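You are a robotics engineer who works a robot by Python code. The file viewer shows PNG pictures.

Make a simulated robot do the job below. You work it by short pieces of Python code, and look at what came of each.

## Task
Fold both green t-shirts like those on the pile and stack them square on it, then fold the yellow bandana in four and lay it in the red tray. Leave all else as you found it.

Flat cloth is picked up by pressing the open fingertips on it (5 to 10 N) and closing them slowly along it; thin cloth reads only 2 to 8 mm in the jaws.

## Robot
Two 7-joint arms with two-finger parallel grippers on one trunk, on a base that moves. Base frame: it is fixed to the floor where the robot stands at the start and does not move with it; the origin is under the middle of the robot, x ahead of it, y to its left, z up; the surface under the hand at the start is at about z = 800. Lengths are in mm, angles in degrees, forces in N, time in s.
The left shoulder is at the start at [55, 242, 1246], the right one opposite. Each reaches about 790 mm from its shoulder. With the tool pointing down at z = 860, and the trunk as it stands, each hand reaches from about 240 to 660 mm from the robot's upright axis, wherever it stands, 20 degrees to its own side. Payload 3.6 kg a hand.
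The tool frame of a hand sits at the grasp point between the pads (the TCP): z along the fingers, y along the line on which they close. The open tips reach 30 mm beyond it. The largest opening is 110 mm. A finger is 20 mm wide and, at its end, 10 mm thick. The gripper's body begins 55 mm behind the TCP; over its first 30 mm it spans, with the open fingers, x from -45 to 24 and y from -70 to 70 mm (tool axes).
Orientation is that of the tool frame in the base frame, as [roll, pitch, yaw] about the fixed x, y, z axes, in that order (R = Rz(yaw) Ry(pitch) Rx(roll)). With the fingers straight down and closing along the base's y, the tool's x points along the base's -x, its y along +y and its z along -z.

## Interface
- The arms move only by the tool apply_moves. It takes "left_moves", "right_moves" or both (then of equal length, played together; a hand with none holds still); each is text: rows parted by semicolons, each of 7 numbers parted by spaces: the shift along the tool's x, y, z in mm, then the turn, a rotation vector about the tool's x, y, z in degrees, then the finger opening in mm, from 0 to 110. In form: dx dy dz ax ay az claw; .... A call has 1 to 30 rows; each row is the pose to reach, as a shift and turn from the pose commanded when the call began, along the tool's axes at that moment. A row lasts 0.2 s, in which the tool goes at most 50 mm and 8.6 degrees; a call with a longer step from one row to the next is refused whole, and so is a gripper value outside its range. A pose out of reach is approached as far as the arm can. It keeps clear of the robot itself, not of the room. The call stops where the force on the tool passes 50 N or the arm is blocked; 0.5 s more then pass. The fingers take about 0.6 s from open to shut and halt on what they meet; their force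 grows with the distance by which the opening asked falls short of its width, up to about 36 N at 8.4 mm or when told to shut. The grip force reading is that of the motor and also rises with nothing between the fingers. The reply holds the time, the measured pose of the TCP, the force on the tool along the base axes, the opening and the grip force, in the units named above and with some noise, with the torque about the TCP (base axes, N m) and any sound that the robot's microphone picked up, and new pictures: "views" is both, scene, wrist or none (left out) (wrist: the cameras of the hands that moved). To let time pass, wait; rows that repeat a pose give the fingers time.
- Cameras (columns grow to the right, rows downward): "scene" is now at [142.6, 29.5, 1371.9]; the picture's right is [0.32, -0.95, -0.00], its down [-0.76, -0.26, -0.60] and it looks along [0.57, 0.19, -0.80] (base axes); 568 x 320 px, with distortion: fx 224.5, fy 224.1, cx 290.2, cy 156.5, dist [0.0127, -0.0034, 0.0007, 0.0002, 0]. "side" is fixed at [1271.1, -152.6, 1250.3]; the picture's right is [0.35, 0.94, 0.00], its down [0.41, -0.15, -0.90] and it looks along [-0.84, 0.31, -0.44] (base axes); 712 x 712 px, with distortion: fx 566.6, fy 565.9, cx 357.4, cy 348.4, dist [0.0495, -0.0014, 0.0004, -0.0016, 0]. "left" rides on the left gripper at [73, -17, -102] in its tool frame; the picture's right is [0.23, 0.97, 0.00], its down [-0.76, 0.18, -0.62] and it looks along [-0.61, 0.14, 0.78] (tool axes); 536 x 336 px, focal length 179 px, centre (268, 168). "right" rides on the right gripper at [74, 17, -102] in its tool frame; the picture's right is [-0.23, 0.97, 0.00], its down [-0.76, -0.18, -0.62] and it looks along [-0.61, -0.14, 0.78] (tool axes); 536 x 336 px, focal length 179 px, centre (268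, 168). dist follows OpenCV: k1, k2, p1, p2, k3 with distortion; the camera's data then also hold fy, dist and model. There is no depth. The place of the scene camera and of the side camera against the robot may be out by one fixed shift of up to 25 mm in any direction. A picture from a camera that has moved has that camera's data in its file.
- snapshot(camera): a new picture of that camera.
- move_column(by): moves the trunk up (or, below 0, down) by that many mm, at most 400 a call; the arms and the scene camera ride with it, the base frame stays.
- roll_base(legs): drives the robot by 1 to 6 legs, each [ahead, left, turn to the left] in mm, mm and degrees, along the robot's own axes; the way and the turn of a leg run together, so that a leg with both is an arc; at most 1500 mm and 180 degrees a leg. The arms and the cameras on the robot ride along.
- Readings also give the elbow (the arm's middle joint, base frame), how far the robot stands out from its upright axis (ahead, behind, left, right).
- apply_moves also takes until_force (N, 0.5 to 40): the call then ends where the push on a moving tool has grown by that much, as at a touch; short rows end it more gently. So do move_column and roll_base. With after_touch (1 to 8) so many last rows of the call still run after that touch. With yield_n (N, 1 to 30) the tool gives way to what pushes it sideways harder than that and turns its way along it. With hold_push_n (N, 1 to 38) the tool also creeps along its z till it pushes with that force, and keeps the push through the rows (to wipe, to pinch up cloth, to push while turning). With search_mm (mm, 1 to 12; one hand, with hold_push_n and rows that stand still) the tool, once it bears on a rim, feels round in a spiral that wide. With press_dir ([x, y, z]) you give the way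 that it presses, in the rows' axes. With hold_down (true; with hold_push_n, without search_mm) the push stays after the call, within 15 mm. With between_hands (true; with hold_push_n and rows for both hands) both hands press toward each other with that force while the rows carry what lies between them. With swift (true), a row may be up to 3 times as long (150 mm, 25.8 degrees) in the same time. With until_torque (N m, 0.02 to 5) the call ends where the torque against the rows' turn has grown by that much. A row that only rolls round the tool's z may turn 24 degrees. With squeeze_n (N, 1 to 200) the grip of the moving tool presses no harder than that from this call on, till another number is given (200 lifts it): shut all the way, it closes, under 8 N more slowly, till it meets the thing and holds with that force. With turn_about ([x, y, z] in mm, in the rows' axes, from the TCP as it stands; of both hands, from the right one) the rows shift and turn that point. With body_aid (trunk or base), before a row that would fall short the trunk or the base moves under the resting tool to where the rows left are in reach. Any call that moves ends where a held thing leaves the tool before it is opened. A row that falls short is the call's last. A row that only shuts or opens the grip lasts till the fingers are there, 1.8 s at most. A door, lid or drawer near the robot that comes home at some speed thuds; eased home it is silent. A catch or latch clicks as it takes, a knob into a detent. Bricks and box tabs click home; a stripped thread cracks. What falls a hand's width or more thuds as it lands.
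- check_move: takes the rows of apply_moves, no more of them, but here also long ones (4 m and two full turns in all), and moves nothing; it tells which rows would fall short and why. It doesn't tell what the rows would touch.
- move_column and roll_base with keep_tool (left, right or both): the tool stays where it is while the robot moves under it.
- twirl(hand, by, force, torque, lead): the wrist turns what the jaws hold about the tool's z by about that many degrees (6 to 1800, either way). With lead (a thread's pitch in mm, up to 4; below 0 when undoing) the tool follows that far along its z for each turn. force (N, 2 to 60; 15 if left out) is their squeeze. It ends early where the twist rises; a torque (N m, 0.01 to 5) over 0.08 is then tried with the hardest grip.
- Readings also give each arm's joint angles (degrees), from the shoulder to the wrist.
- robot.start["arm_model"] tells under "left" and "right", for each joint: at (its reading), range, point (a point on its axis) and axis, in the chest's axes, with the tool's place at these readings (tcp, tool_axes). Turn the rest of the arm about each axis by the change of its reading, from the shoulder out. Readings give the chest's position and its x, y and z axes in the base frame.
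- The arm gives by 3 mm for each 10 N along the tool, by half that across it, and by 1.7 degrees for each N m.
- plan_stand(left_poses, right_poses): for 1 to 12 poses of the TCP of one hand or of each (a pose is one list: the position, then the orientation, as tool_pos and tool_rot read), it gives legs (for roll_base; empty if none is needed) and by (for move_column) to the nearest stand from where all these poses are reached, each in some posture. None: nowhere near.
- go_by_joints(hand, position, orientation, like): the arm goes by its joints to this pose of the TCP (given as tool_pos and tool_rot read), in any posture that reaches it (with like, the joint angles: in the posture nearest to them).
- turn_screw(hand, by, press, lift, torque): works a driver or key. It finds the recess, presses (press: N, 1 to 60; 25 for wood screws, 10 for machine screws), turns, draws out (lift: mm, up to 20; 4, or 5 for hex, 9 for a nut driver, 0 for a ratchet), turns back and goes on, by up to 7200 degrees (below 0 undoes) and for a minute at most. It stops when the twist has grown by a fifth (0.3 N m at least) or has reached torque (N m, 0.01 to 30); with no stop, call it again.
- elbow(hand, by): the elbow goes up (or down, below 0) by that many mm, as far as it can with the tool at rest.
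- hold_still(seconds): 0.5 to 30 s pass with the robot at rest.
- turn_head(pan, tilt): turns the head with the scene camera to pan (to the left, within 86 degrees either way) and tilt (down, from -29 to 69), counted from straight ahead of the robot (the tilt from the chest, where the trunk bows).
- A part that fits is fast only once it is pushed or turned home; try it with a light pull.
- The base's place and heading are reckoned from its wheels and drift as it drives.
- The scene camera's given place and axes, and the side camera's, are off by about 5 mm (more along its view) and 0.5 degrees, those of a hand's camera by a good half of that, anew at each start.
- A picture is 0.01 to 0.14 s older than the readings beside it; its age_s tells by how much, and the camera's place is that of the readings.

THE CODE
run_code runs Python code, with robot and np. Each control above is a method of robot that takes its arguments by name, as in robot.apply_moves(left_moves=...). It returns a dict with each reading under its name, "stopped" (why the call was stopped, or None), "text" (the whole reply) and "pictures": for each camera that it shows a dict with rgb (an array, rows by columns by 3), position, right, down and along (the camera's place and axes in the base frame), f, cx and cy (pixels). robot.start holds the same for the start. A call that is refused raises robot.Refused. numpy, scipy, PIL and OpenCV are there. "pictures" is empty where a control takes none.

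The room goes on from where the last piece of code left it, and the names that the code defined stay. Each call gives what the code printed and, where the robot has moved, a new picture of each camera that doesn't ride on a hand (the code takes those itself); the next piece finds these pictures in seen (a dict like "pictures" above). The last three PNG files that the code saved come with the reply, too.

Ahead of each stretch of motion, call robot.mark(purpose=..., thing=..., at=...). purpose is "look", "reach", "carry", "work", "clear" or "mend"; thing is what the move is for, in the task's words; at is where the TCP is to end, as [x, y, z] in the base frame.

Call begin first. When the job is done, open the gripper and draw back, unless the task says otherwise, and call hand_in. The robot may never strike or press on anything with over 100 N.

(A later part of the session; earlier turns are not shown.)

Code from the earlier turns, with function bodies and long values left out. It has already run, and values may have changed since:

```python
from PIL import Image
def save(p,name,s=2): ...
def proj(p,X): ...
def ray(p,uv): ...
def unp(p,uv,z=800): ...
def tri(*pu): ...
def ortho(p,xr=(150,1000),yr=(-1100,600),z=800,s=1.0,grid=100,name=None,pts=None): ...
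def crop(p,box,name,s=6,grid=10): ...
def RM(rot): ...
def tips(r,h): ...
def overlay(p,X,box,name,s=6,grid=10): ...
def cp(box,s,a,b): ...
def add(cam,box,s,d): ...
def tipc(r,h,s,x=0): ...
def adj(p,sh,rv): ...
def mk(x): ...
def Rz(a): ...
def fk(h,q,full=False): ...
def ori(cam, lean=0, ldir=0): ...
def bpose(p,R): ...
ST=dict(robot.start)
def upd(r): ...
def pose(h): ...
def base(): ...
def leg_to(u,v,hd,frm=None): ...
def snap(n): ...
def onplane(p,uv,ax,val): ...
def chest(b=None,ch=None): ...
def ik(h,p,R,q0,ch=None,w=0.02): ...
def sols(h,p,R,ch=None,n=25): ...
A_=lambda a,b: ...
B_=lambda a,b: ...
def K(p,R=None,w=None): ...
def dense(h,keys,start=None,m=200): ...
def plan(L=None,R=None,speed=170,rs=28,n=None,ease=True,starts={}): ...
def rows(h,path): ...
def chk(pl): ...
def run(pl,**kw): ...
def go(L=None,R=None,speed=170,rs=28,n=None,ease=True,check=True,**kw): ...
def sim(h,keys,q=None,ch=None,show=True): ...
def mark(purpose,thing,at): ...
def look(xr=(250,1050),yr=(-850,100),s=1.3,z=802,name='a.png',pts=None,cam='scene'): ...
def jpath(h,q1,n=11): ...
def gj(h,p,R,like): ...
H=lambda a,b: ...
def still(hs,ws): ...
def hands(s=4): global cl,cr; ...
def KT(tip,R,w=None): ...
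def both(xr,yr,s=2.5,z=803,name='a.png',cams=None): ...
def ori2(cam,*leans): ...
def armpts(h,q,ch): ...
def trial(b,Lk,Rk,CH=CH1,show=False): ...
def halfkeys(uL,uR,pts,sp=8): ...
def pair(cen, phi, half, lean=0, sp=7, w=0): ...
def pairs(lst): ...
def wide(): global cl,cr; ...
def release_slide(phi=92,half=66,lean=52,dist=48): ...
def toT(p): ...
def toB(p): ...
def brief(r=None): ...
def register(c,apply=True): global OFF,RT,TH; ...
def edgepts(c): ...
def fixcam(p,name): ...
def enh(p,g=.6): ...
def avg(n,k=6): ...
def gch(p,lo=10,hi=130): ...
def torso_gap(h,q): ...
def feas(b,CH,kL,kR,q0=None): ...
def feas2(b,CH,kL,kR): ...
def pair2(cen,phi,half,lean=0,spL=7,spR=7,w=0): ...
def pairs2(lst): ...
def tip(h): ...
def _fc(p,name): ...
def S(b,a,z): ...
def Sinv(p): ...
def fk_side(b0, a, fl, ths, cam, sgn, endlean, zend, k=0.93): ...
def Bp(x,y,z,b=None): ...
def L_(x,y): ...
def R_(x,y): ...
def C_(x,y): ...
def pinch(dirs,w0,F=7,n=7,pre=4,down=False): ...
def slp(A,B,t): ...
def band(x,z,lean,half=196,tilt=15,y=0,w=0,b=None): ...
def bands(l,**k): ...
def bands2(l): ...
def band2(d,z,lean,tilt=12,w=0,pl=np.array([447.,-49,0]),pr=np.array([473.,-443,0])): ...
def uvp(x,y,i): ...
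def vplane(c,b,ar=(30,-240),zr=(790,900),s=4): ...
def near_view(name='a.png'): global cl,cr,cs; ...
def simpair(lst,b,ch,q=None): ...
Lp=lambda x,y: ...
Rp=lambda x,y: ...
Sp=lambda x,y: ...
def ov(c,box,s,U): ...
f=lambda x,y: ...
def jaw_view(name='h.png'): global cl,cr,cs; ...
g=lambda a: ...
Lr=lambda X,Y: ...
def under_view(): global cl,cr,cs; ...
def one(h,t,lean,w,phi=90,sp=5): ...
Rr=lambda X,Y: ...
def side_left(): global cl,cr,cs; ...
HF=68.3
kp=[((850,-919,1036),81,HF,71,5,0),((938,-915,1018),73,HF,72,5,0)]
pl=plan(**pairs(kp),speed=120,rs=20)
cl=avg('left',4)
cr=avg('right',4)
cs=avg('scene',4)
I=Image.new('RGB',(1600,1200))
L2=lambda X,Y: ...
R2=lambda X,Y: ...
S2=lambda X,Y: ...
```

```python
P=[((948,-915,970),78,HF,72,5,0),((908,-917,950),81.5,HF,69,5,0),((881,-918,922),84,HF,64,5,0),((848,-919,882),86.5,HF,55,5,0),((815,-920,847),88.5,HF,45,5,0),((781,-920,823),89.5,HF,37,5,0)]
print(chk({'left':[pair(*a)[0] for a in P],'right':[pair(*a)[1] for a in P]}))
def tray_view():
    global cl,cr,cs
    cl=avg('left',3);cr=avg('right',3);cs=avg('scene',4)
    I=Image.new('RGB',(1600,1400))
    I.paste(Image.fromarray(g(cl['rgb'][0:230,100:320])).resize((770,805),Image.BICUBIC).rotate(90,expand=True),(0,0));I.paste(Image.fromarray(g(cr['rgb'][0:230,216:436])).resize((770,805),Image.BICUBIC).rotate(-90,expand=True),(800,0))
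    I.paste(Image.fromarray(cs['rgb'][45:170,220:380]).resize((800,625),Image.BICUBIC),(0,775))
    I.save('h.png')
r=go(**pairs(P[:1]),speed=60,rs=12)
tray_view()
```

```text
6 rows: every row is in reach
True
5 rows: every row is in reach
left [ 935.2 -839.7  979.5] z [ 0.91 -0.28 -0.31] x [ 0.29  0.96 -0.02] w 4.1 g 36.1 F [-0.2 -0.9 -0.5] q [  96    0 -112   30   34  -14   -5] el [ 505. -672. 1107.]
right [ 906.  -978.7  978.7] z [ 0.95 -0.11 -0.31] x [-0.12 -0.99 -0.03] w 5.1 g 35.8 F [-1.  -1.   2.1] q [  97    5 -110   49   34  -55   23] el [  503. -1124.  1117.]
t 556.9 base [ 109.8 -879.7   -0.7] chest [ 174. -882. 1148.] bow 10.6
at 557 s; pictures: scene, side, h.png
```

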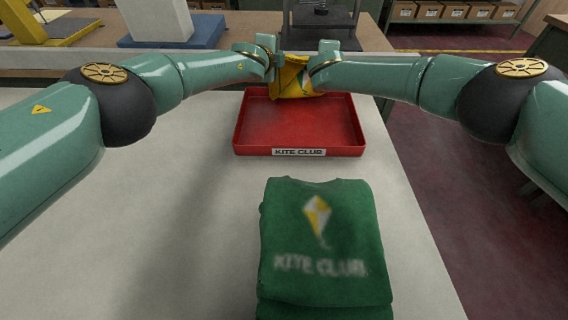

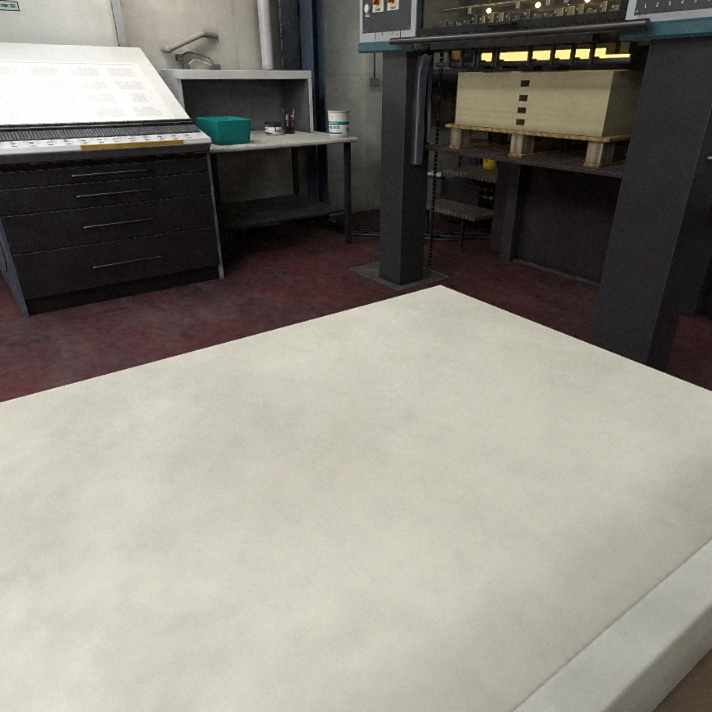

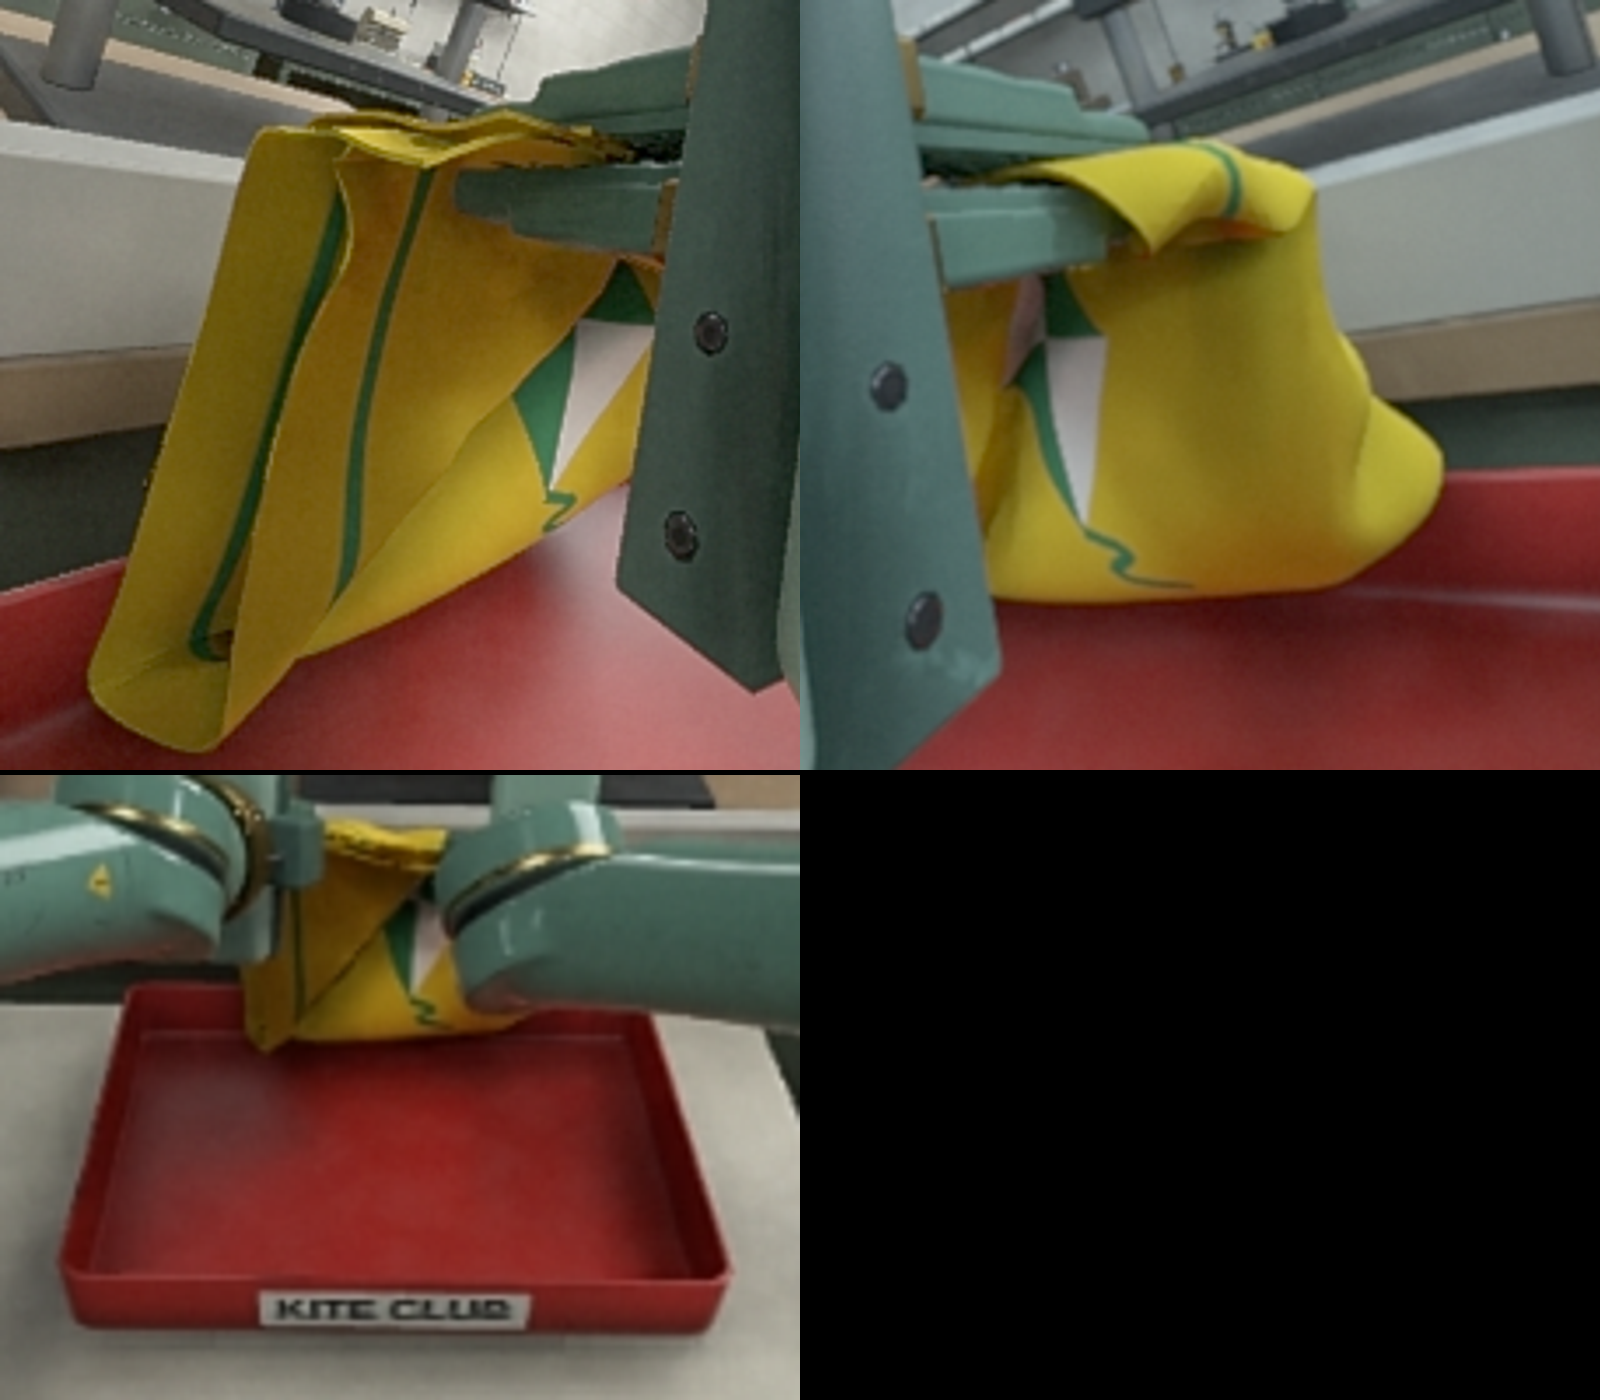

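```python
P=[((924,-916,965),80,HF,71,5,0),((900,-917,953),82,HF,68.5,5,0),((880,-918,932),84,HF,65,5,0),((866,-918,914),85,HF,61,5,0)]
r=run({'left':[pair(*a)[0] for a in P],'right':[pair(*a)[1] for a in P]})
tray_view()
```

```text
left [ 846.  -845.4  928.9] z [ 0.86 -0.16 -0.48] x [ 0.17  0.99 -0.04] w 4.1 g 35.5 F [-0.2 -0.7 -0.6] q [  96   12 -106   68   38  -50   11] el [ 504. -603. 1109.]
right [ 833.7 -986.8  928.6] z [ 0.88  0.01 -0.48] x [-0.01 -1.   -0.04] w 5.1 g 36.9 F [-0.9 -0.1  1.5] q [  99   18 -112   76   40  -60   25] el [  495. -1195.  1127.]
t 558.2 base [ 109.8 -879.7   -0.7] chest [ 174. -882. 1148.] bow 10.7
at 558 s; pictures: scene, side, h.png
```

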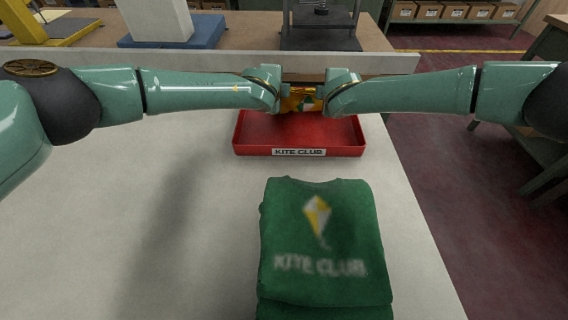

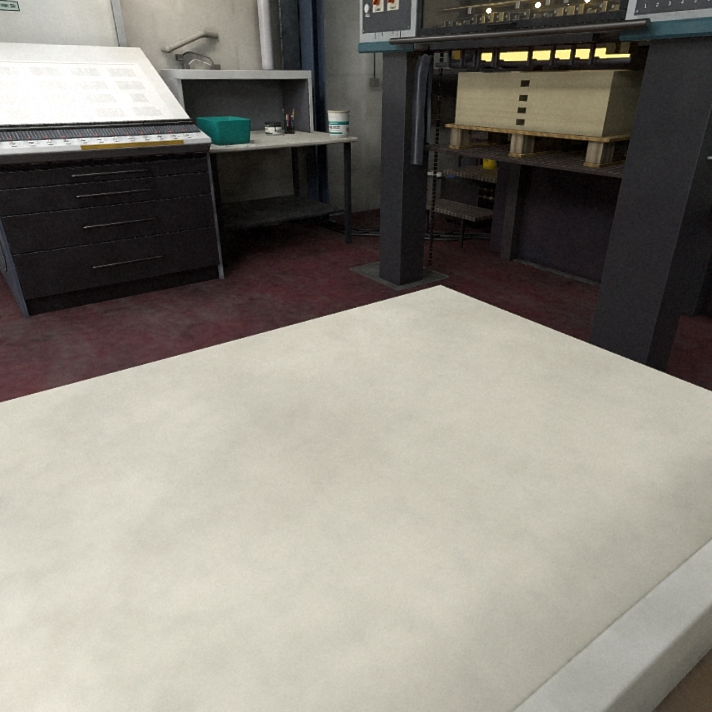

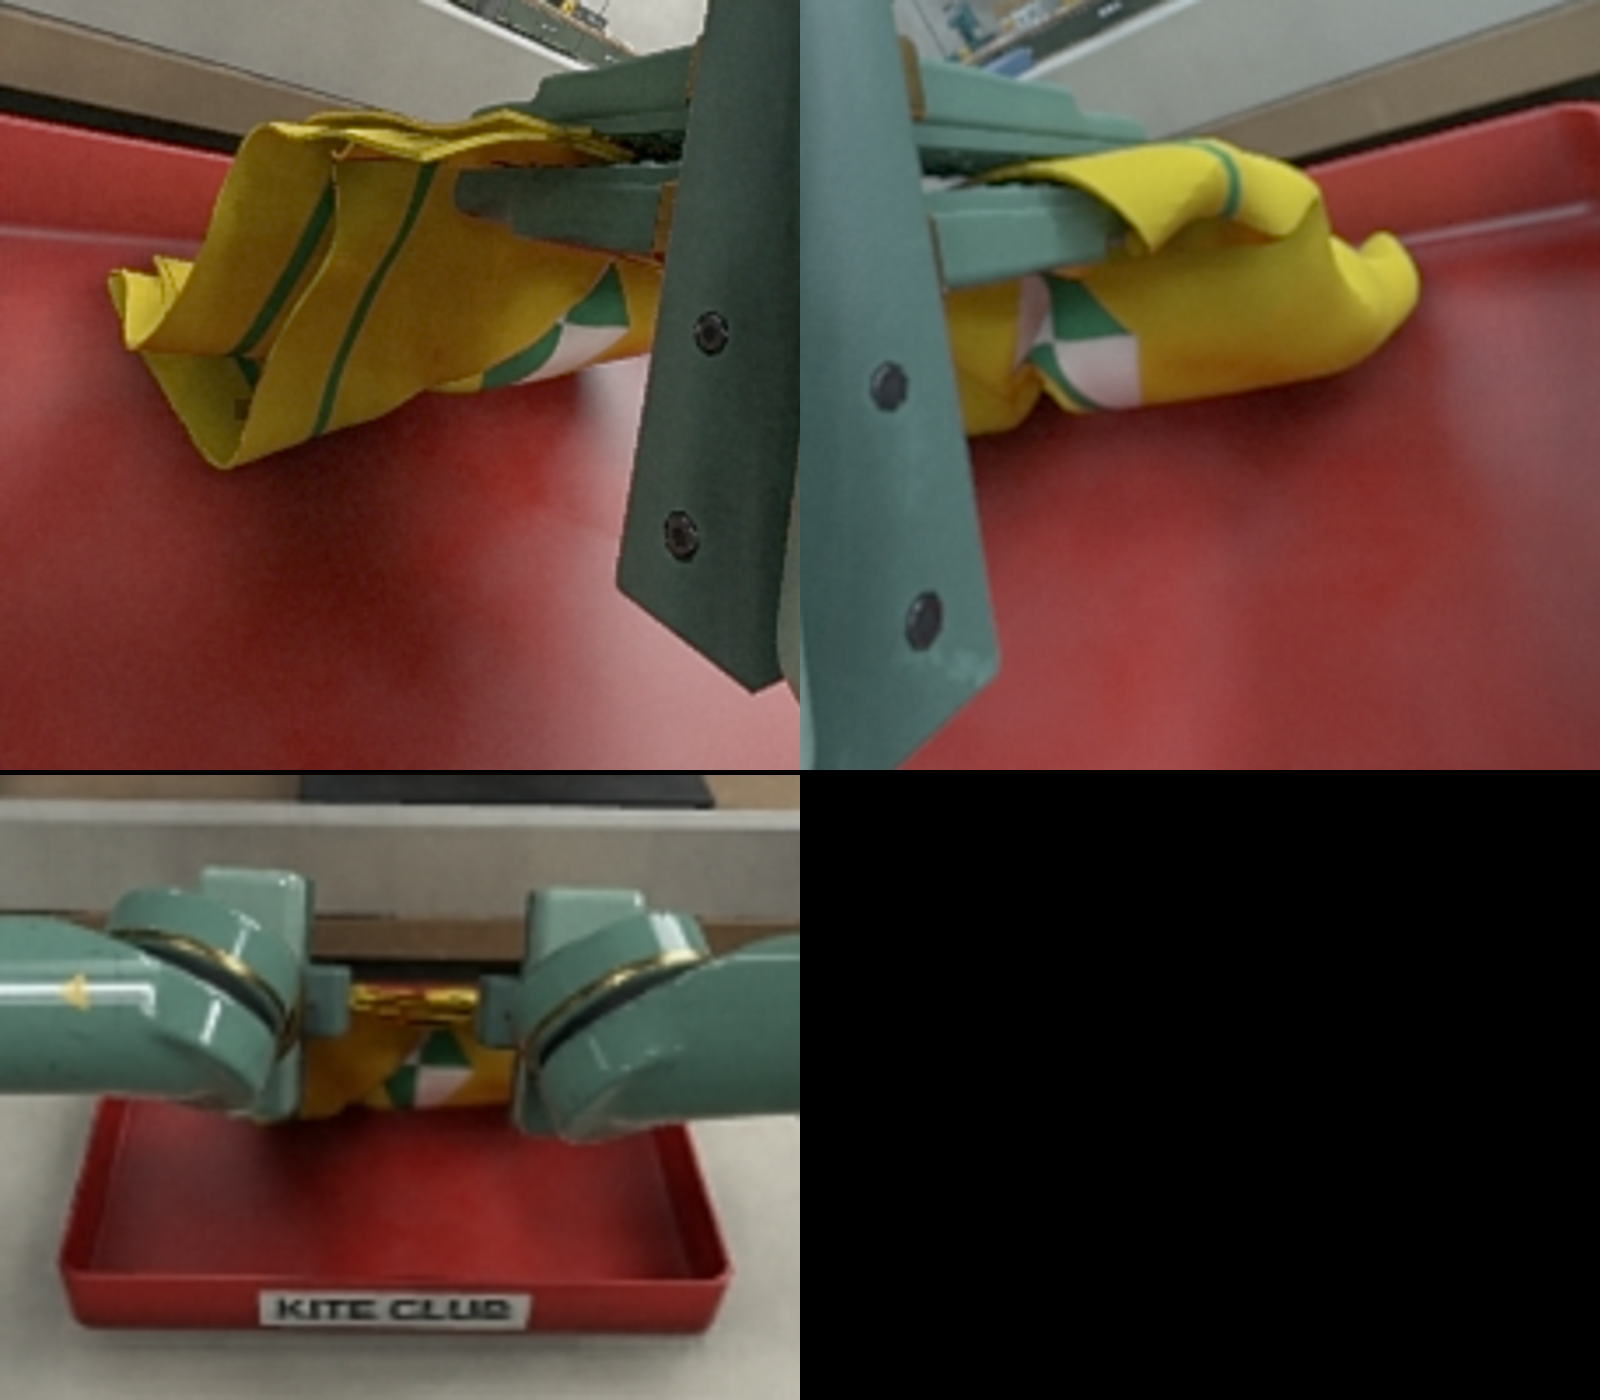

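```python
L3=lambda X,Y:(100+(770-Y)/3.5-.36,X/3.5-.36)
for z in(808,815):print(onplane(cl,L3(110,272),2,z).round(),onplane(cl,L3(157,258),2,z).round(),onplane(cr,R2(1390,235),2,z+10).round())
P=[((838,-918,880),87,HF,53,5,0),((808,-918,848),88.5,HF,45,5,0),((790,-918,833),89.5,HF,40,5,0)]
r=go(**pairs(P),speed=90,rs=22)
tray_view()
```

```text
[ 971. -807.  808.] [ 981. -822.  808.] [  976. -1016.   818.]
[ 962. -805.  815.] [ 971. -819.  815.] [  964. -1018.   825.]
7 rows: every row is in reach
left [ 770.8 -847.7  856.6] z [ 0.64 -0.09 -0.77] x [ 0.06  1.   -0.07] w 4.1 g 36.5 F [ 0.2 -0.5 -0.2] q [  94   13 -106   75   63  -62    9] el [ 503. -598. 1098.]
right [ 770.1 -988.5  856.7] z [ 0.64  0.08 -0.77] x [ 0.05 -1.   -0.07] w 4.9 g 36.1 F [-0.3  0.1  0.3] q [ 100   21 -116   81   63  -54    9] el [  492. -1213.  1128.]
t 560.2 base [ 109.8 -879.7   -0.7] chest [ 175. -882. 1147.] bow 10.7
at 560 s; pictures: scene, side, h.png
```

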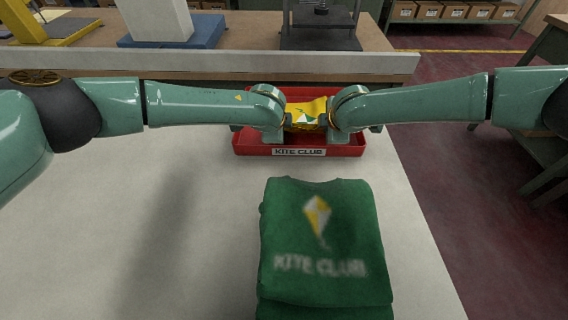

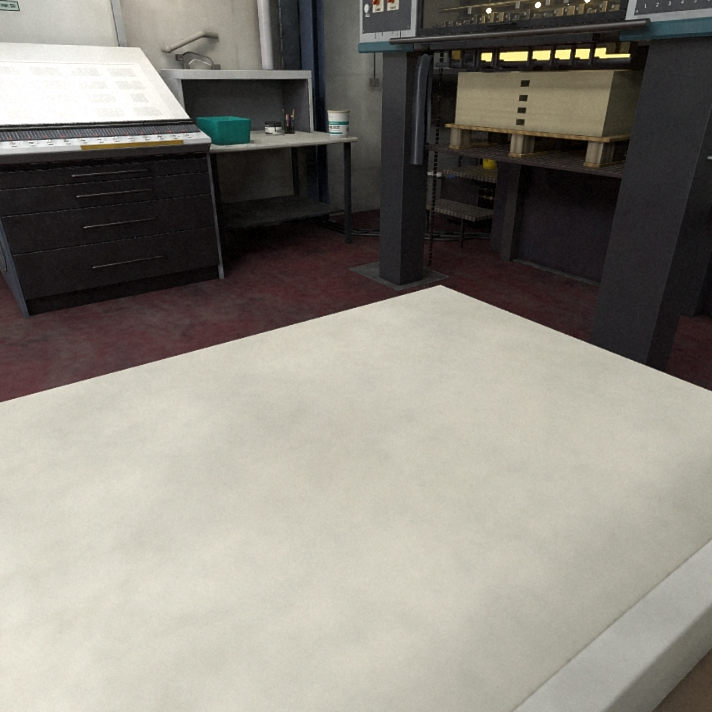

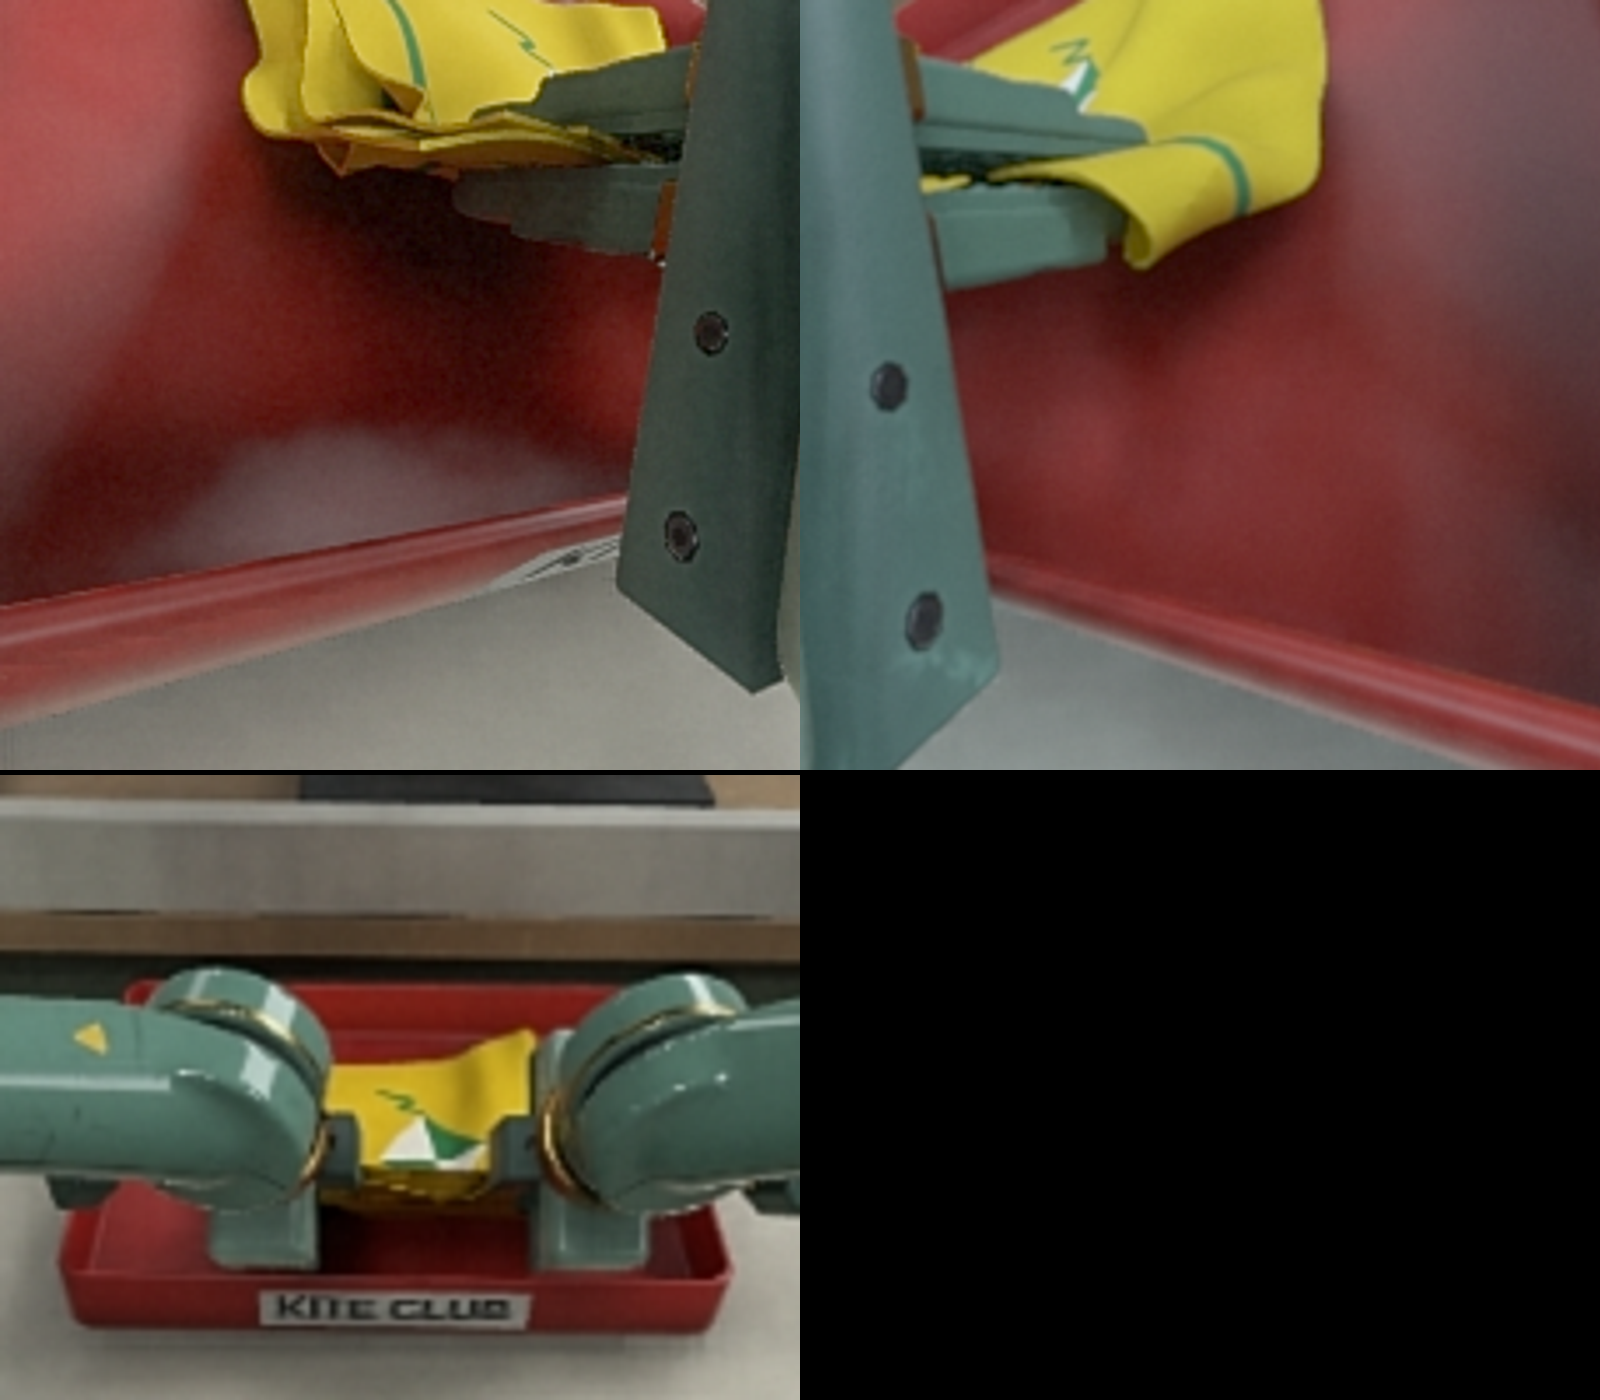

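```python
r=go(**pairs([((787,-918,821),89.5,HF,40,5,0)]),speed=50)
mark('clear','yellow bandana',(712,-918,940))
kp=[((790,-918,825),89.5,HF+1,40,5,24),((773,-918,842),89.5,77,40,5,28),((747,-918,868),89.5,85,40,5,30),((730,-918,915),89.5,90,34,5,40)]
pl=plan(**pairs(kp),speed=70,rs=18);print(chk(pl),len(pl['left']))
k0=pair((789,-918,823),89.5,HF,40,5,20)
pl={h:[k0[i],(k0[i][0],k0[i][1],24)]+[(p,R_,max(w,24)) for p,R_,w in pl[h][1:]] for i,h in enumerate(('left','right'))}
r=run(pl)
tray_view();wide()
both([(690,1010),(690,1010)],[(-1000,-740),(-1090,-830)],s=2.8,z=808)
```

```text
2 rows: every row is in reach
left [ 769.1 -846.6  844.3] z [ 0.64 -0.09 -0.76] x [ 0.06  1.   -0.06] w 4.1 g 35.5 F [-0.  -0.7  0.3] q [  93   13 -108   74   62  -61   10] el [ 502. -602. 1094.]
right [ 766.7 -988.8  843.8] z [ 0.64  0.08 -0.76] x [ 0.05 -1.   -0.07] w 4.9 g 36.3 F [-0.1  0.4  1.1] q [  98   21 -116   81   60  -53   11] el [  491. -1212.  1119.]
t 561.2 base [ 109.8 -879.7   -0.7] chest [ 174. -882. 1149.] bow 10.6
10 rows: every row is in reach
True 10
left [ 713.6 -824.7  939.8] z [ 0.55 -0.1  -0.83] x [ 0.07  1.   -0.07] w 40.2 g 0.0 F [-0.1 -0.2 -0.6] q [ 106   23 -105   96   80  -74   12] el [ 494. -548. 1164.]
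right [  712.6 -1010.9   939.5] z [ 0.56  0.08 -0.83] x [ 0.04 -1.   -0.07] w 40.0 g 0.1 F [-0.2 -0.6  0.4] q [ 113   30 -115  100   80  -64    9] el [  467. -1262.  1193.]
t 563.7 base [ 109.8 -879.7   -0.7] chest [ 174. -882. 1148.] bow 10.6
at 564 s; pictures: scene, side, h.png, a.png
```

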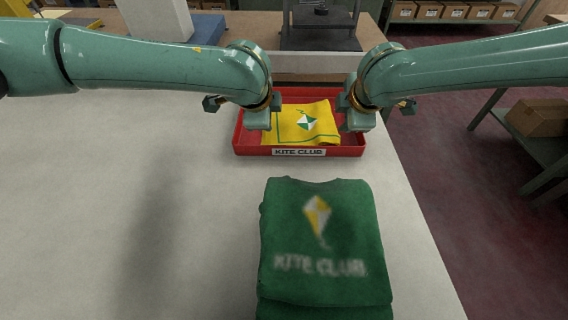

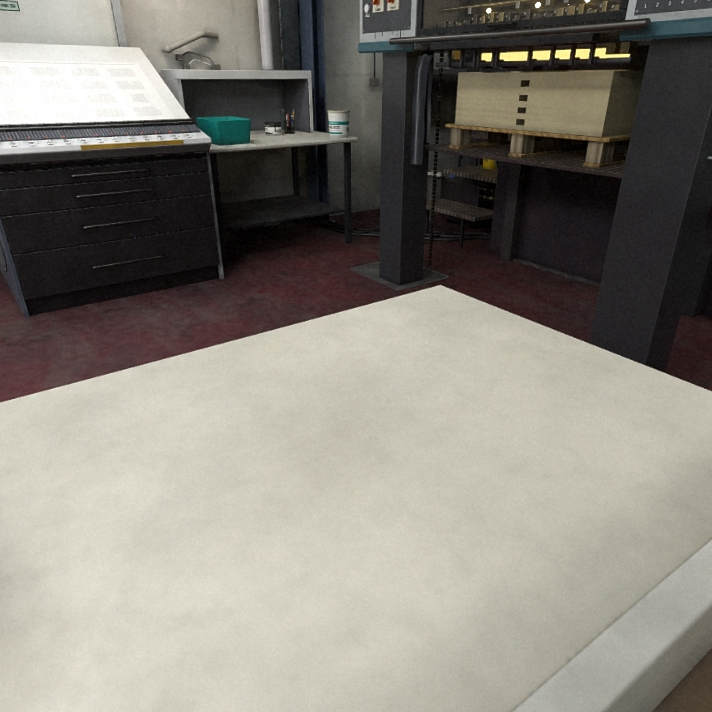

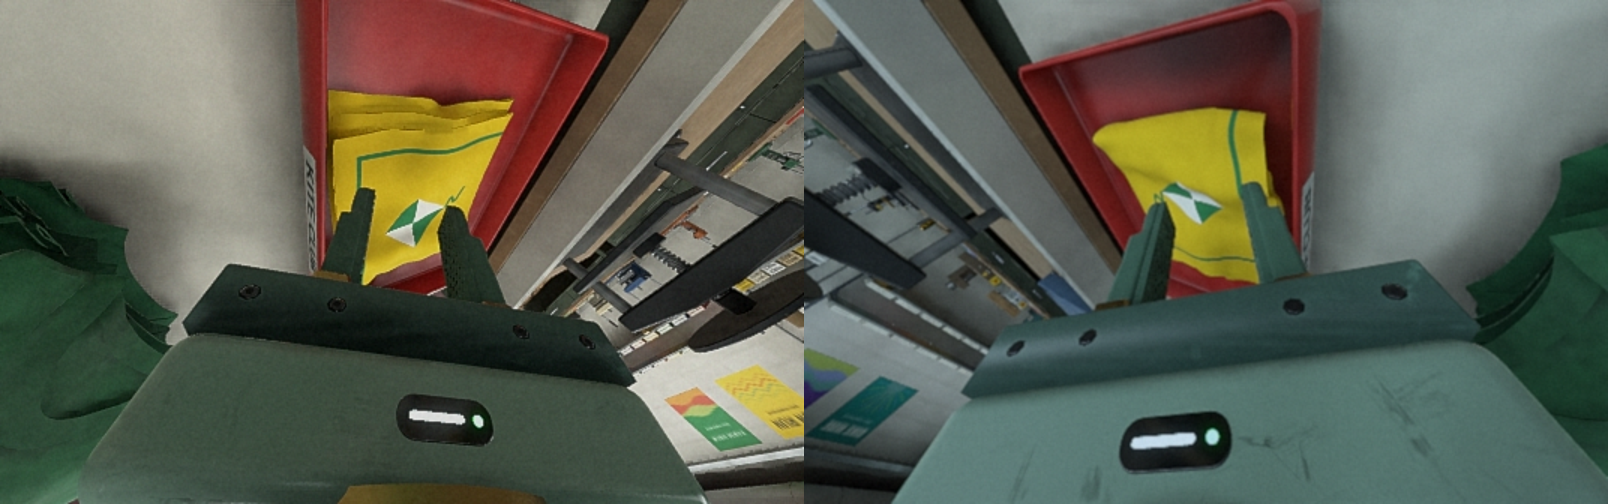

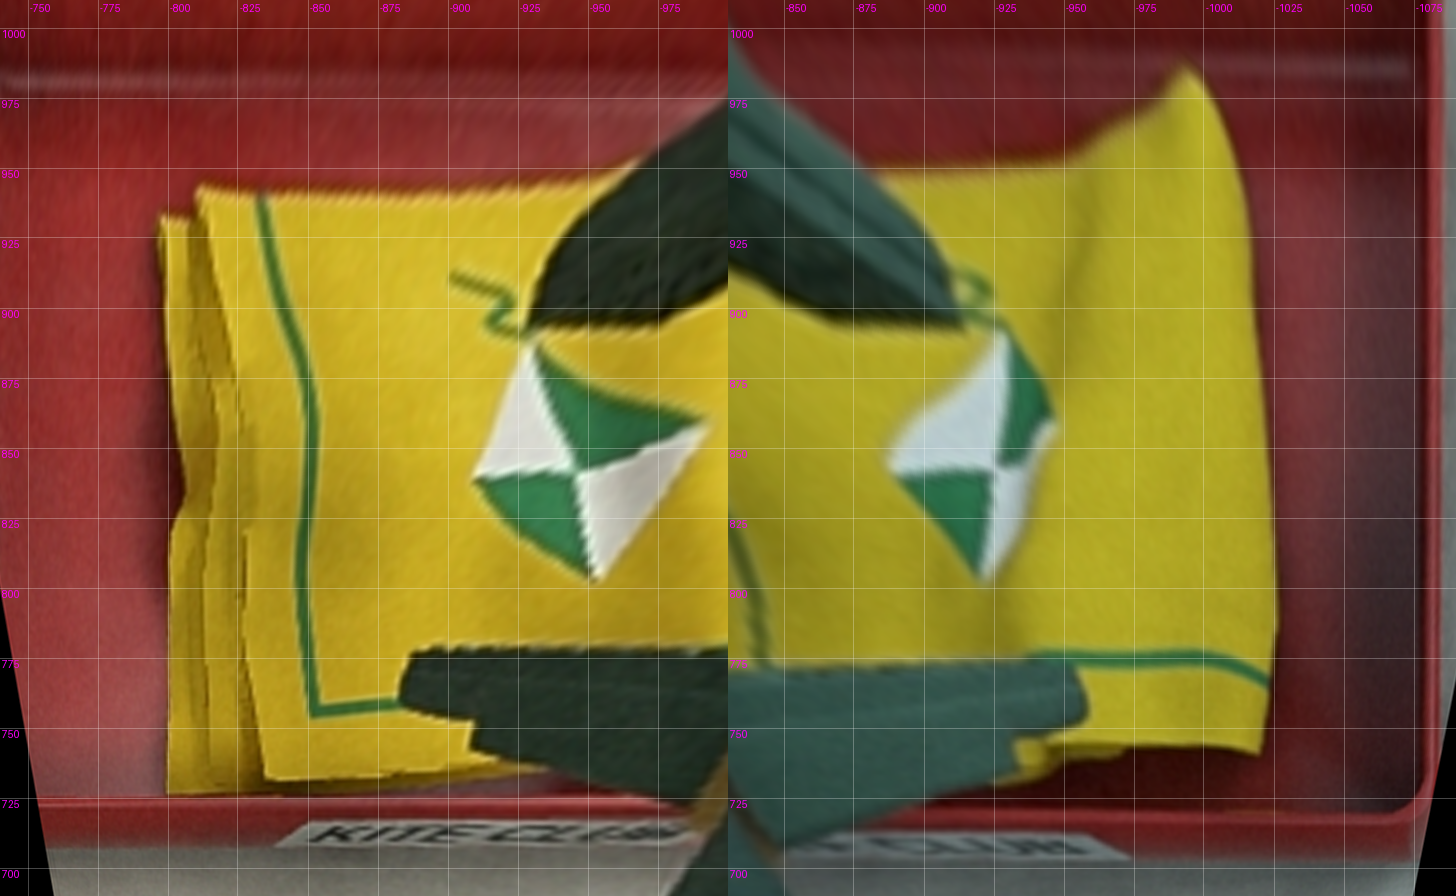

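```python
cl=avg('left',6);cr=avg('right',6);cs=avg('scene',8)
I=Image.new('RGB',(1600,1500))
I.paste(Image.fromarray(g(cl['rgb'][45:205,200:360])).resize((800,800),Image.BICUBIC).rotate(90),(0,0));I.paste(Image.fromarray(g(cr['rgb'][45:205,176:336])).resize((800,800),Image.BICUBIC).rotate(-90),(800,0))
I.paste(Image.fromarray(cs['rgb'][90:160,250:360]).resize((1100,700),Image.BICUBIC),(0,800))
I.save('h.png')
def two(a,b): 
    pa=proj(cl,[(a[0],a[1],808)])[0];pb=proj(cr,[(b[0],b[1],808)])[0];return tri((cl,pa),(cr,pb))
print('kite c',two((842,-947),(843,-926)));print('kite r',two((858,-992),(858,-947)));print('kite l',two((839,-909),(843,-886)));print('kite n',two((803,-953),(803,-921)));print('kite f',two((888,-929),(892,-928)))
```

```text
kite c (array([ 831.4, -935.6,  819.4]), array([0.3, 0.3]))
kite r (array([ 834. , -963.6,  830.8]), array([0.1, 0.1]))
kite l (array([ 829.1, -899.6,  820.3]), array([1.3, 1.3]))
kite n (array([ 789.9, -935.3,  824.8]), array([0.1, 0.1]))
kite f (array([ 889.2, -929.3,  808.7]), array([1.3, 1.3]))
at 564 s; pictures: h.png
```

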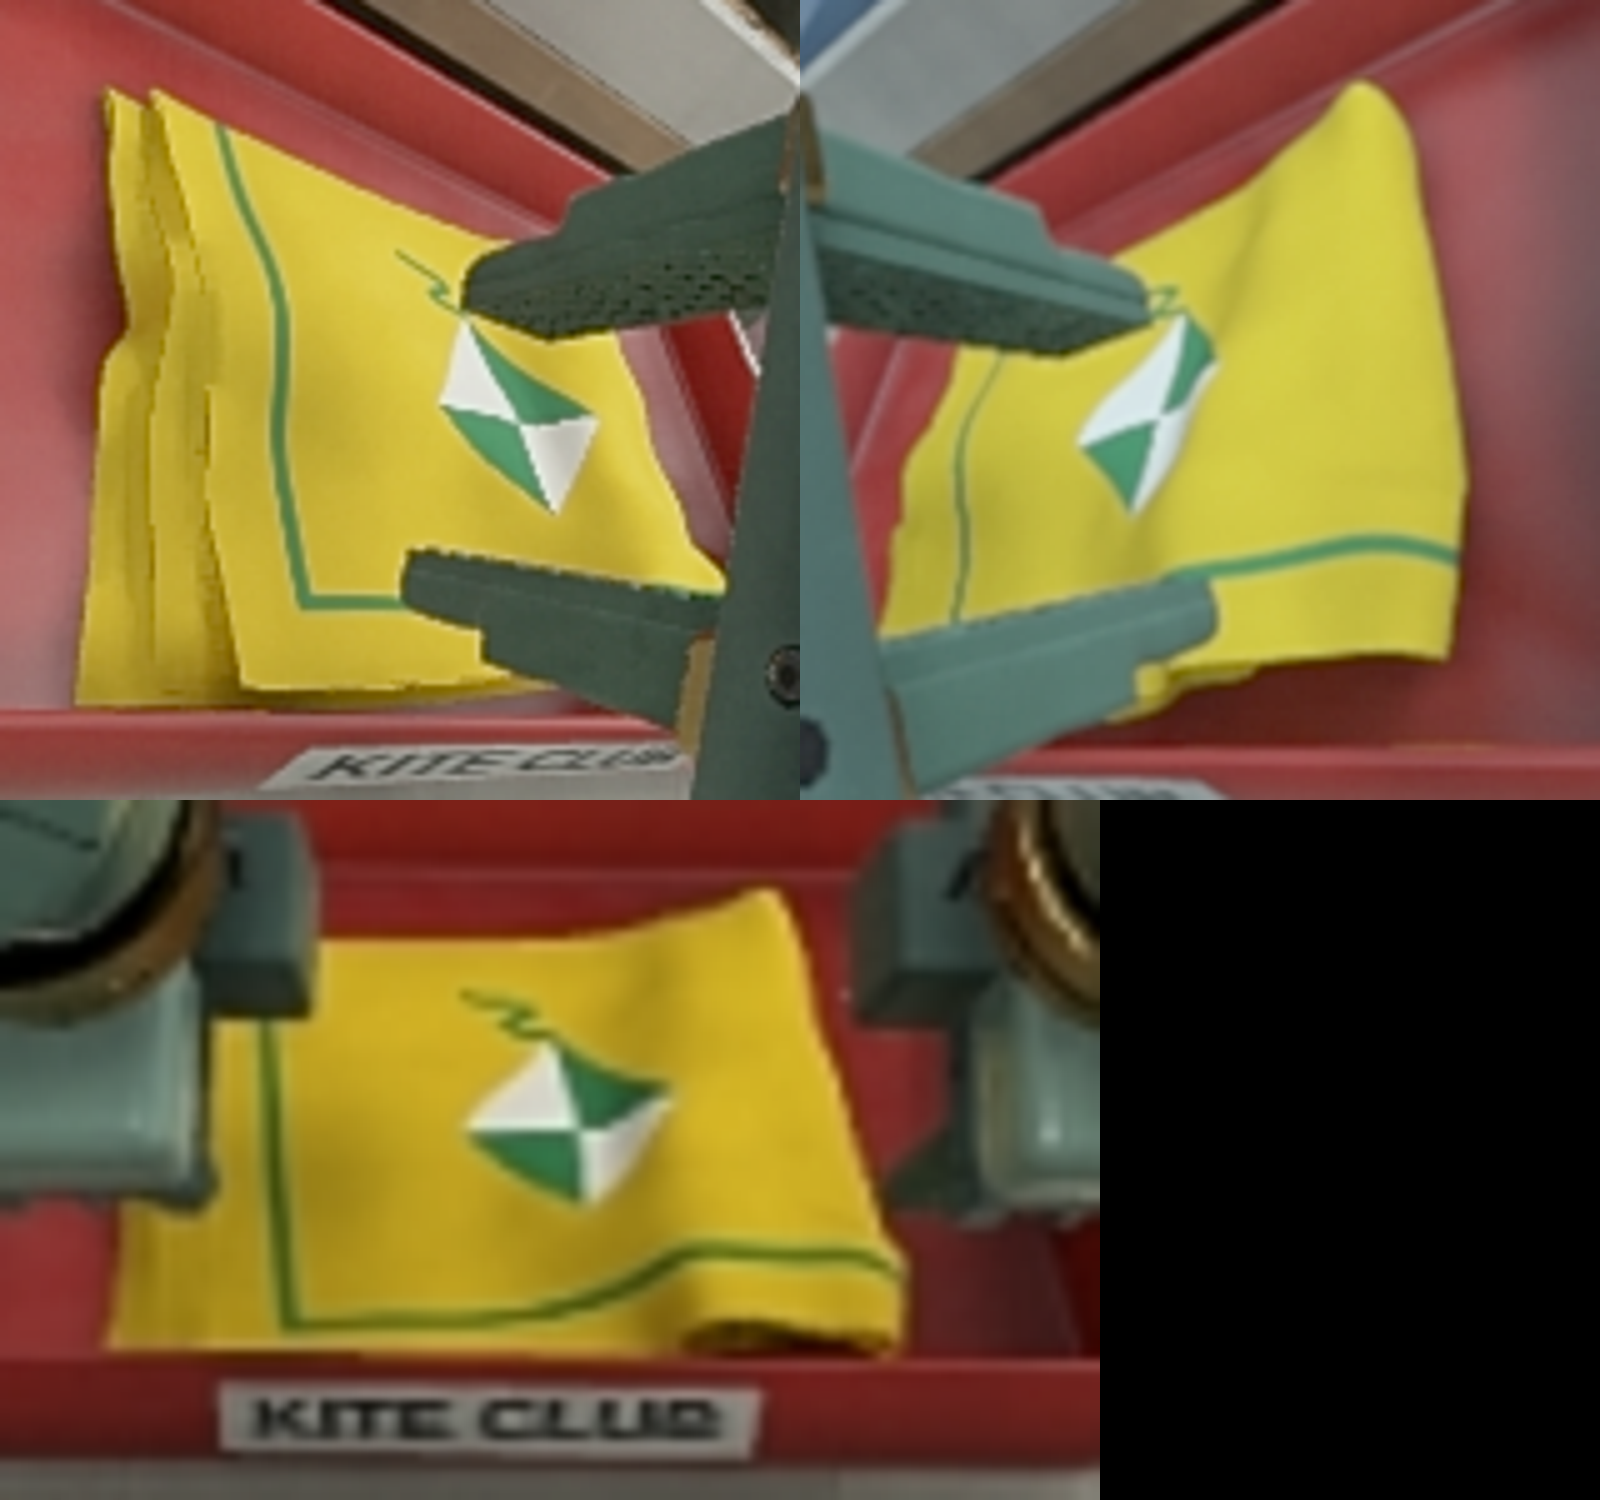

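```python
kp=[((705,-910,985),89.5,125,28,4,60),((640,-885,1060),89.5,215,22,0,80)]
pl=plan(**pairs(kp),speed=170,rs=25);print(chk(pl),len(pl['left']))
mark('clear','yellow bandana',(629,-885,1088))
r=run(pl)
cs=avg('scene',8)
Image.fromarray(cs['rgb'][70:320,200:430]).resize((1058,1150),Image.BICUBIC).save('a.png')
ortho(cs,xr=(680,1030),yr=(-1120,-700),s=2.5,z=812,grid=50,name='b.png')
wide()
```

```text
8 rows: every row is in reach
True 8
left [ 629.6 -669.6 1087.4] z [ 0.37 -0.01 -0.93] x [ 0.01  1.   -0.  ] w 81.0 g 0.0 F [ 0.4 -0.4 -0.3] q [ 129   49 -102  112  120  -97    3] el [ 400. -426. 1246.]
right [  625.9 -1098.3  1087.6] z [ 0.38 -0.   -0.92] x [-0.01 -1.   -0.  ] w 81.0 g 0.1 F [-0.1 -0.1  0.5] q [ 138   46 -115  113  120  -87   -1] el [  382. -1332.  1280.]
t 566.1 base [ 109.8 -879.7   -0.7] chest [ 174. -882. 1148.] bow 10.6
at 566 s; pictures: scene, side, a.png, b.png, h.png
```

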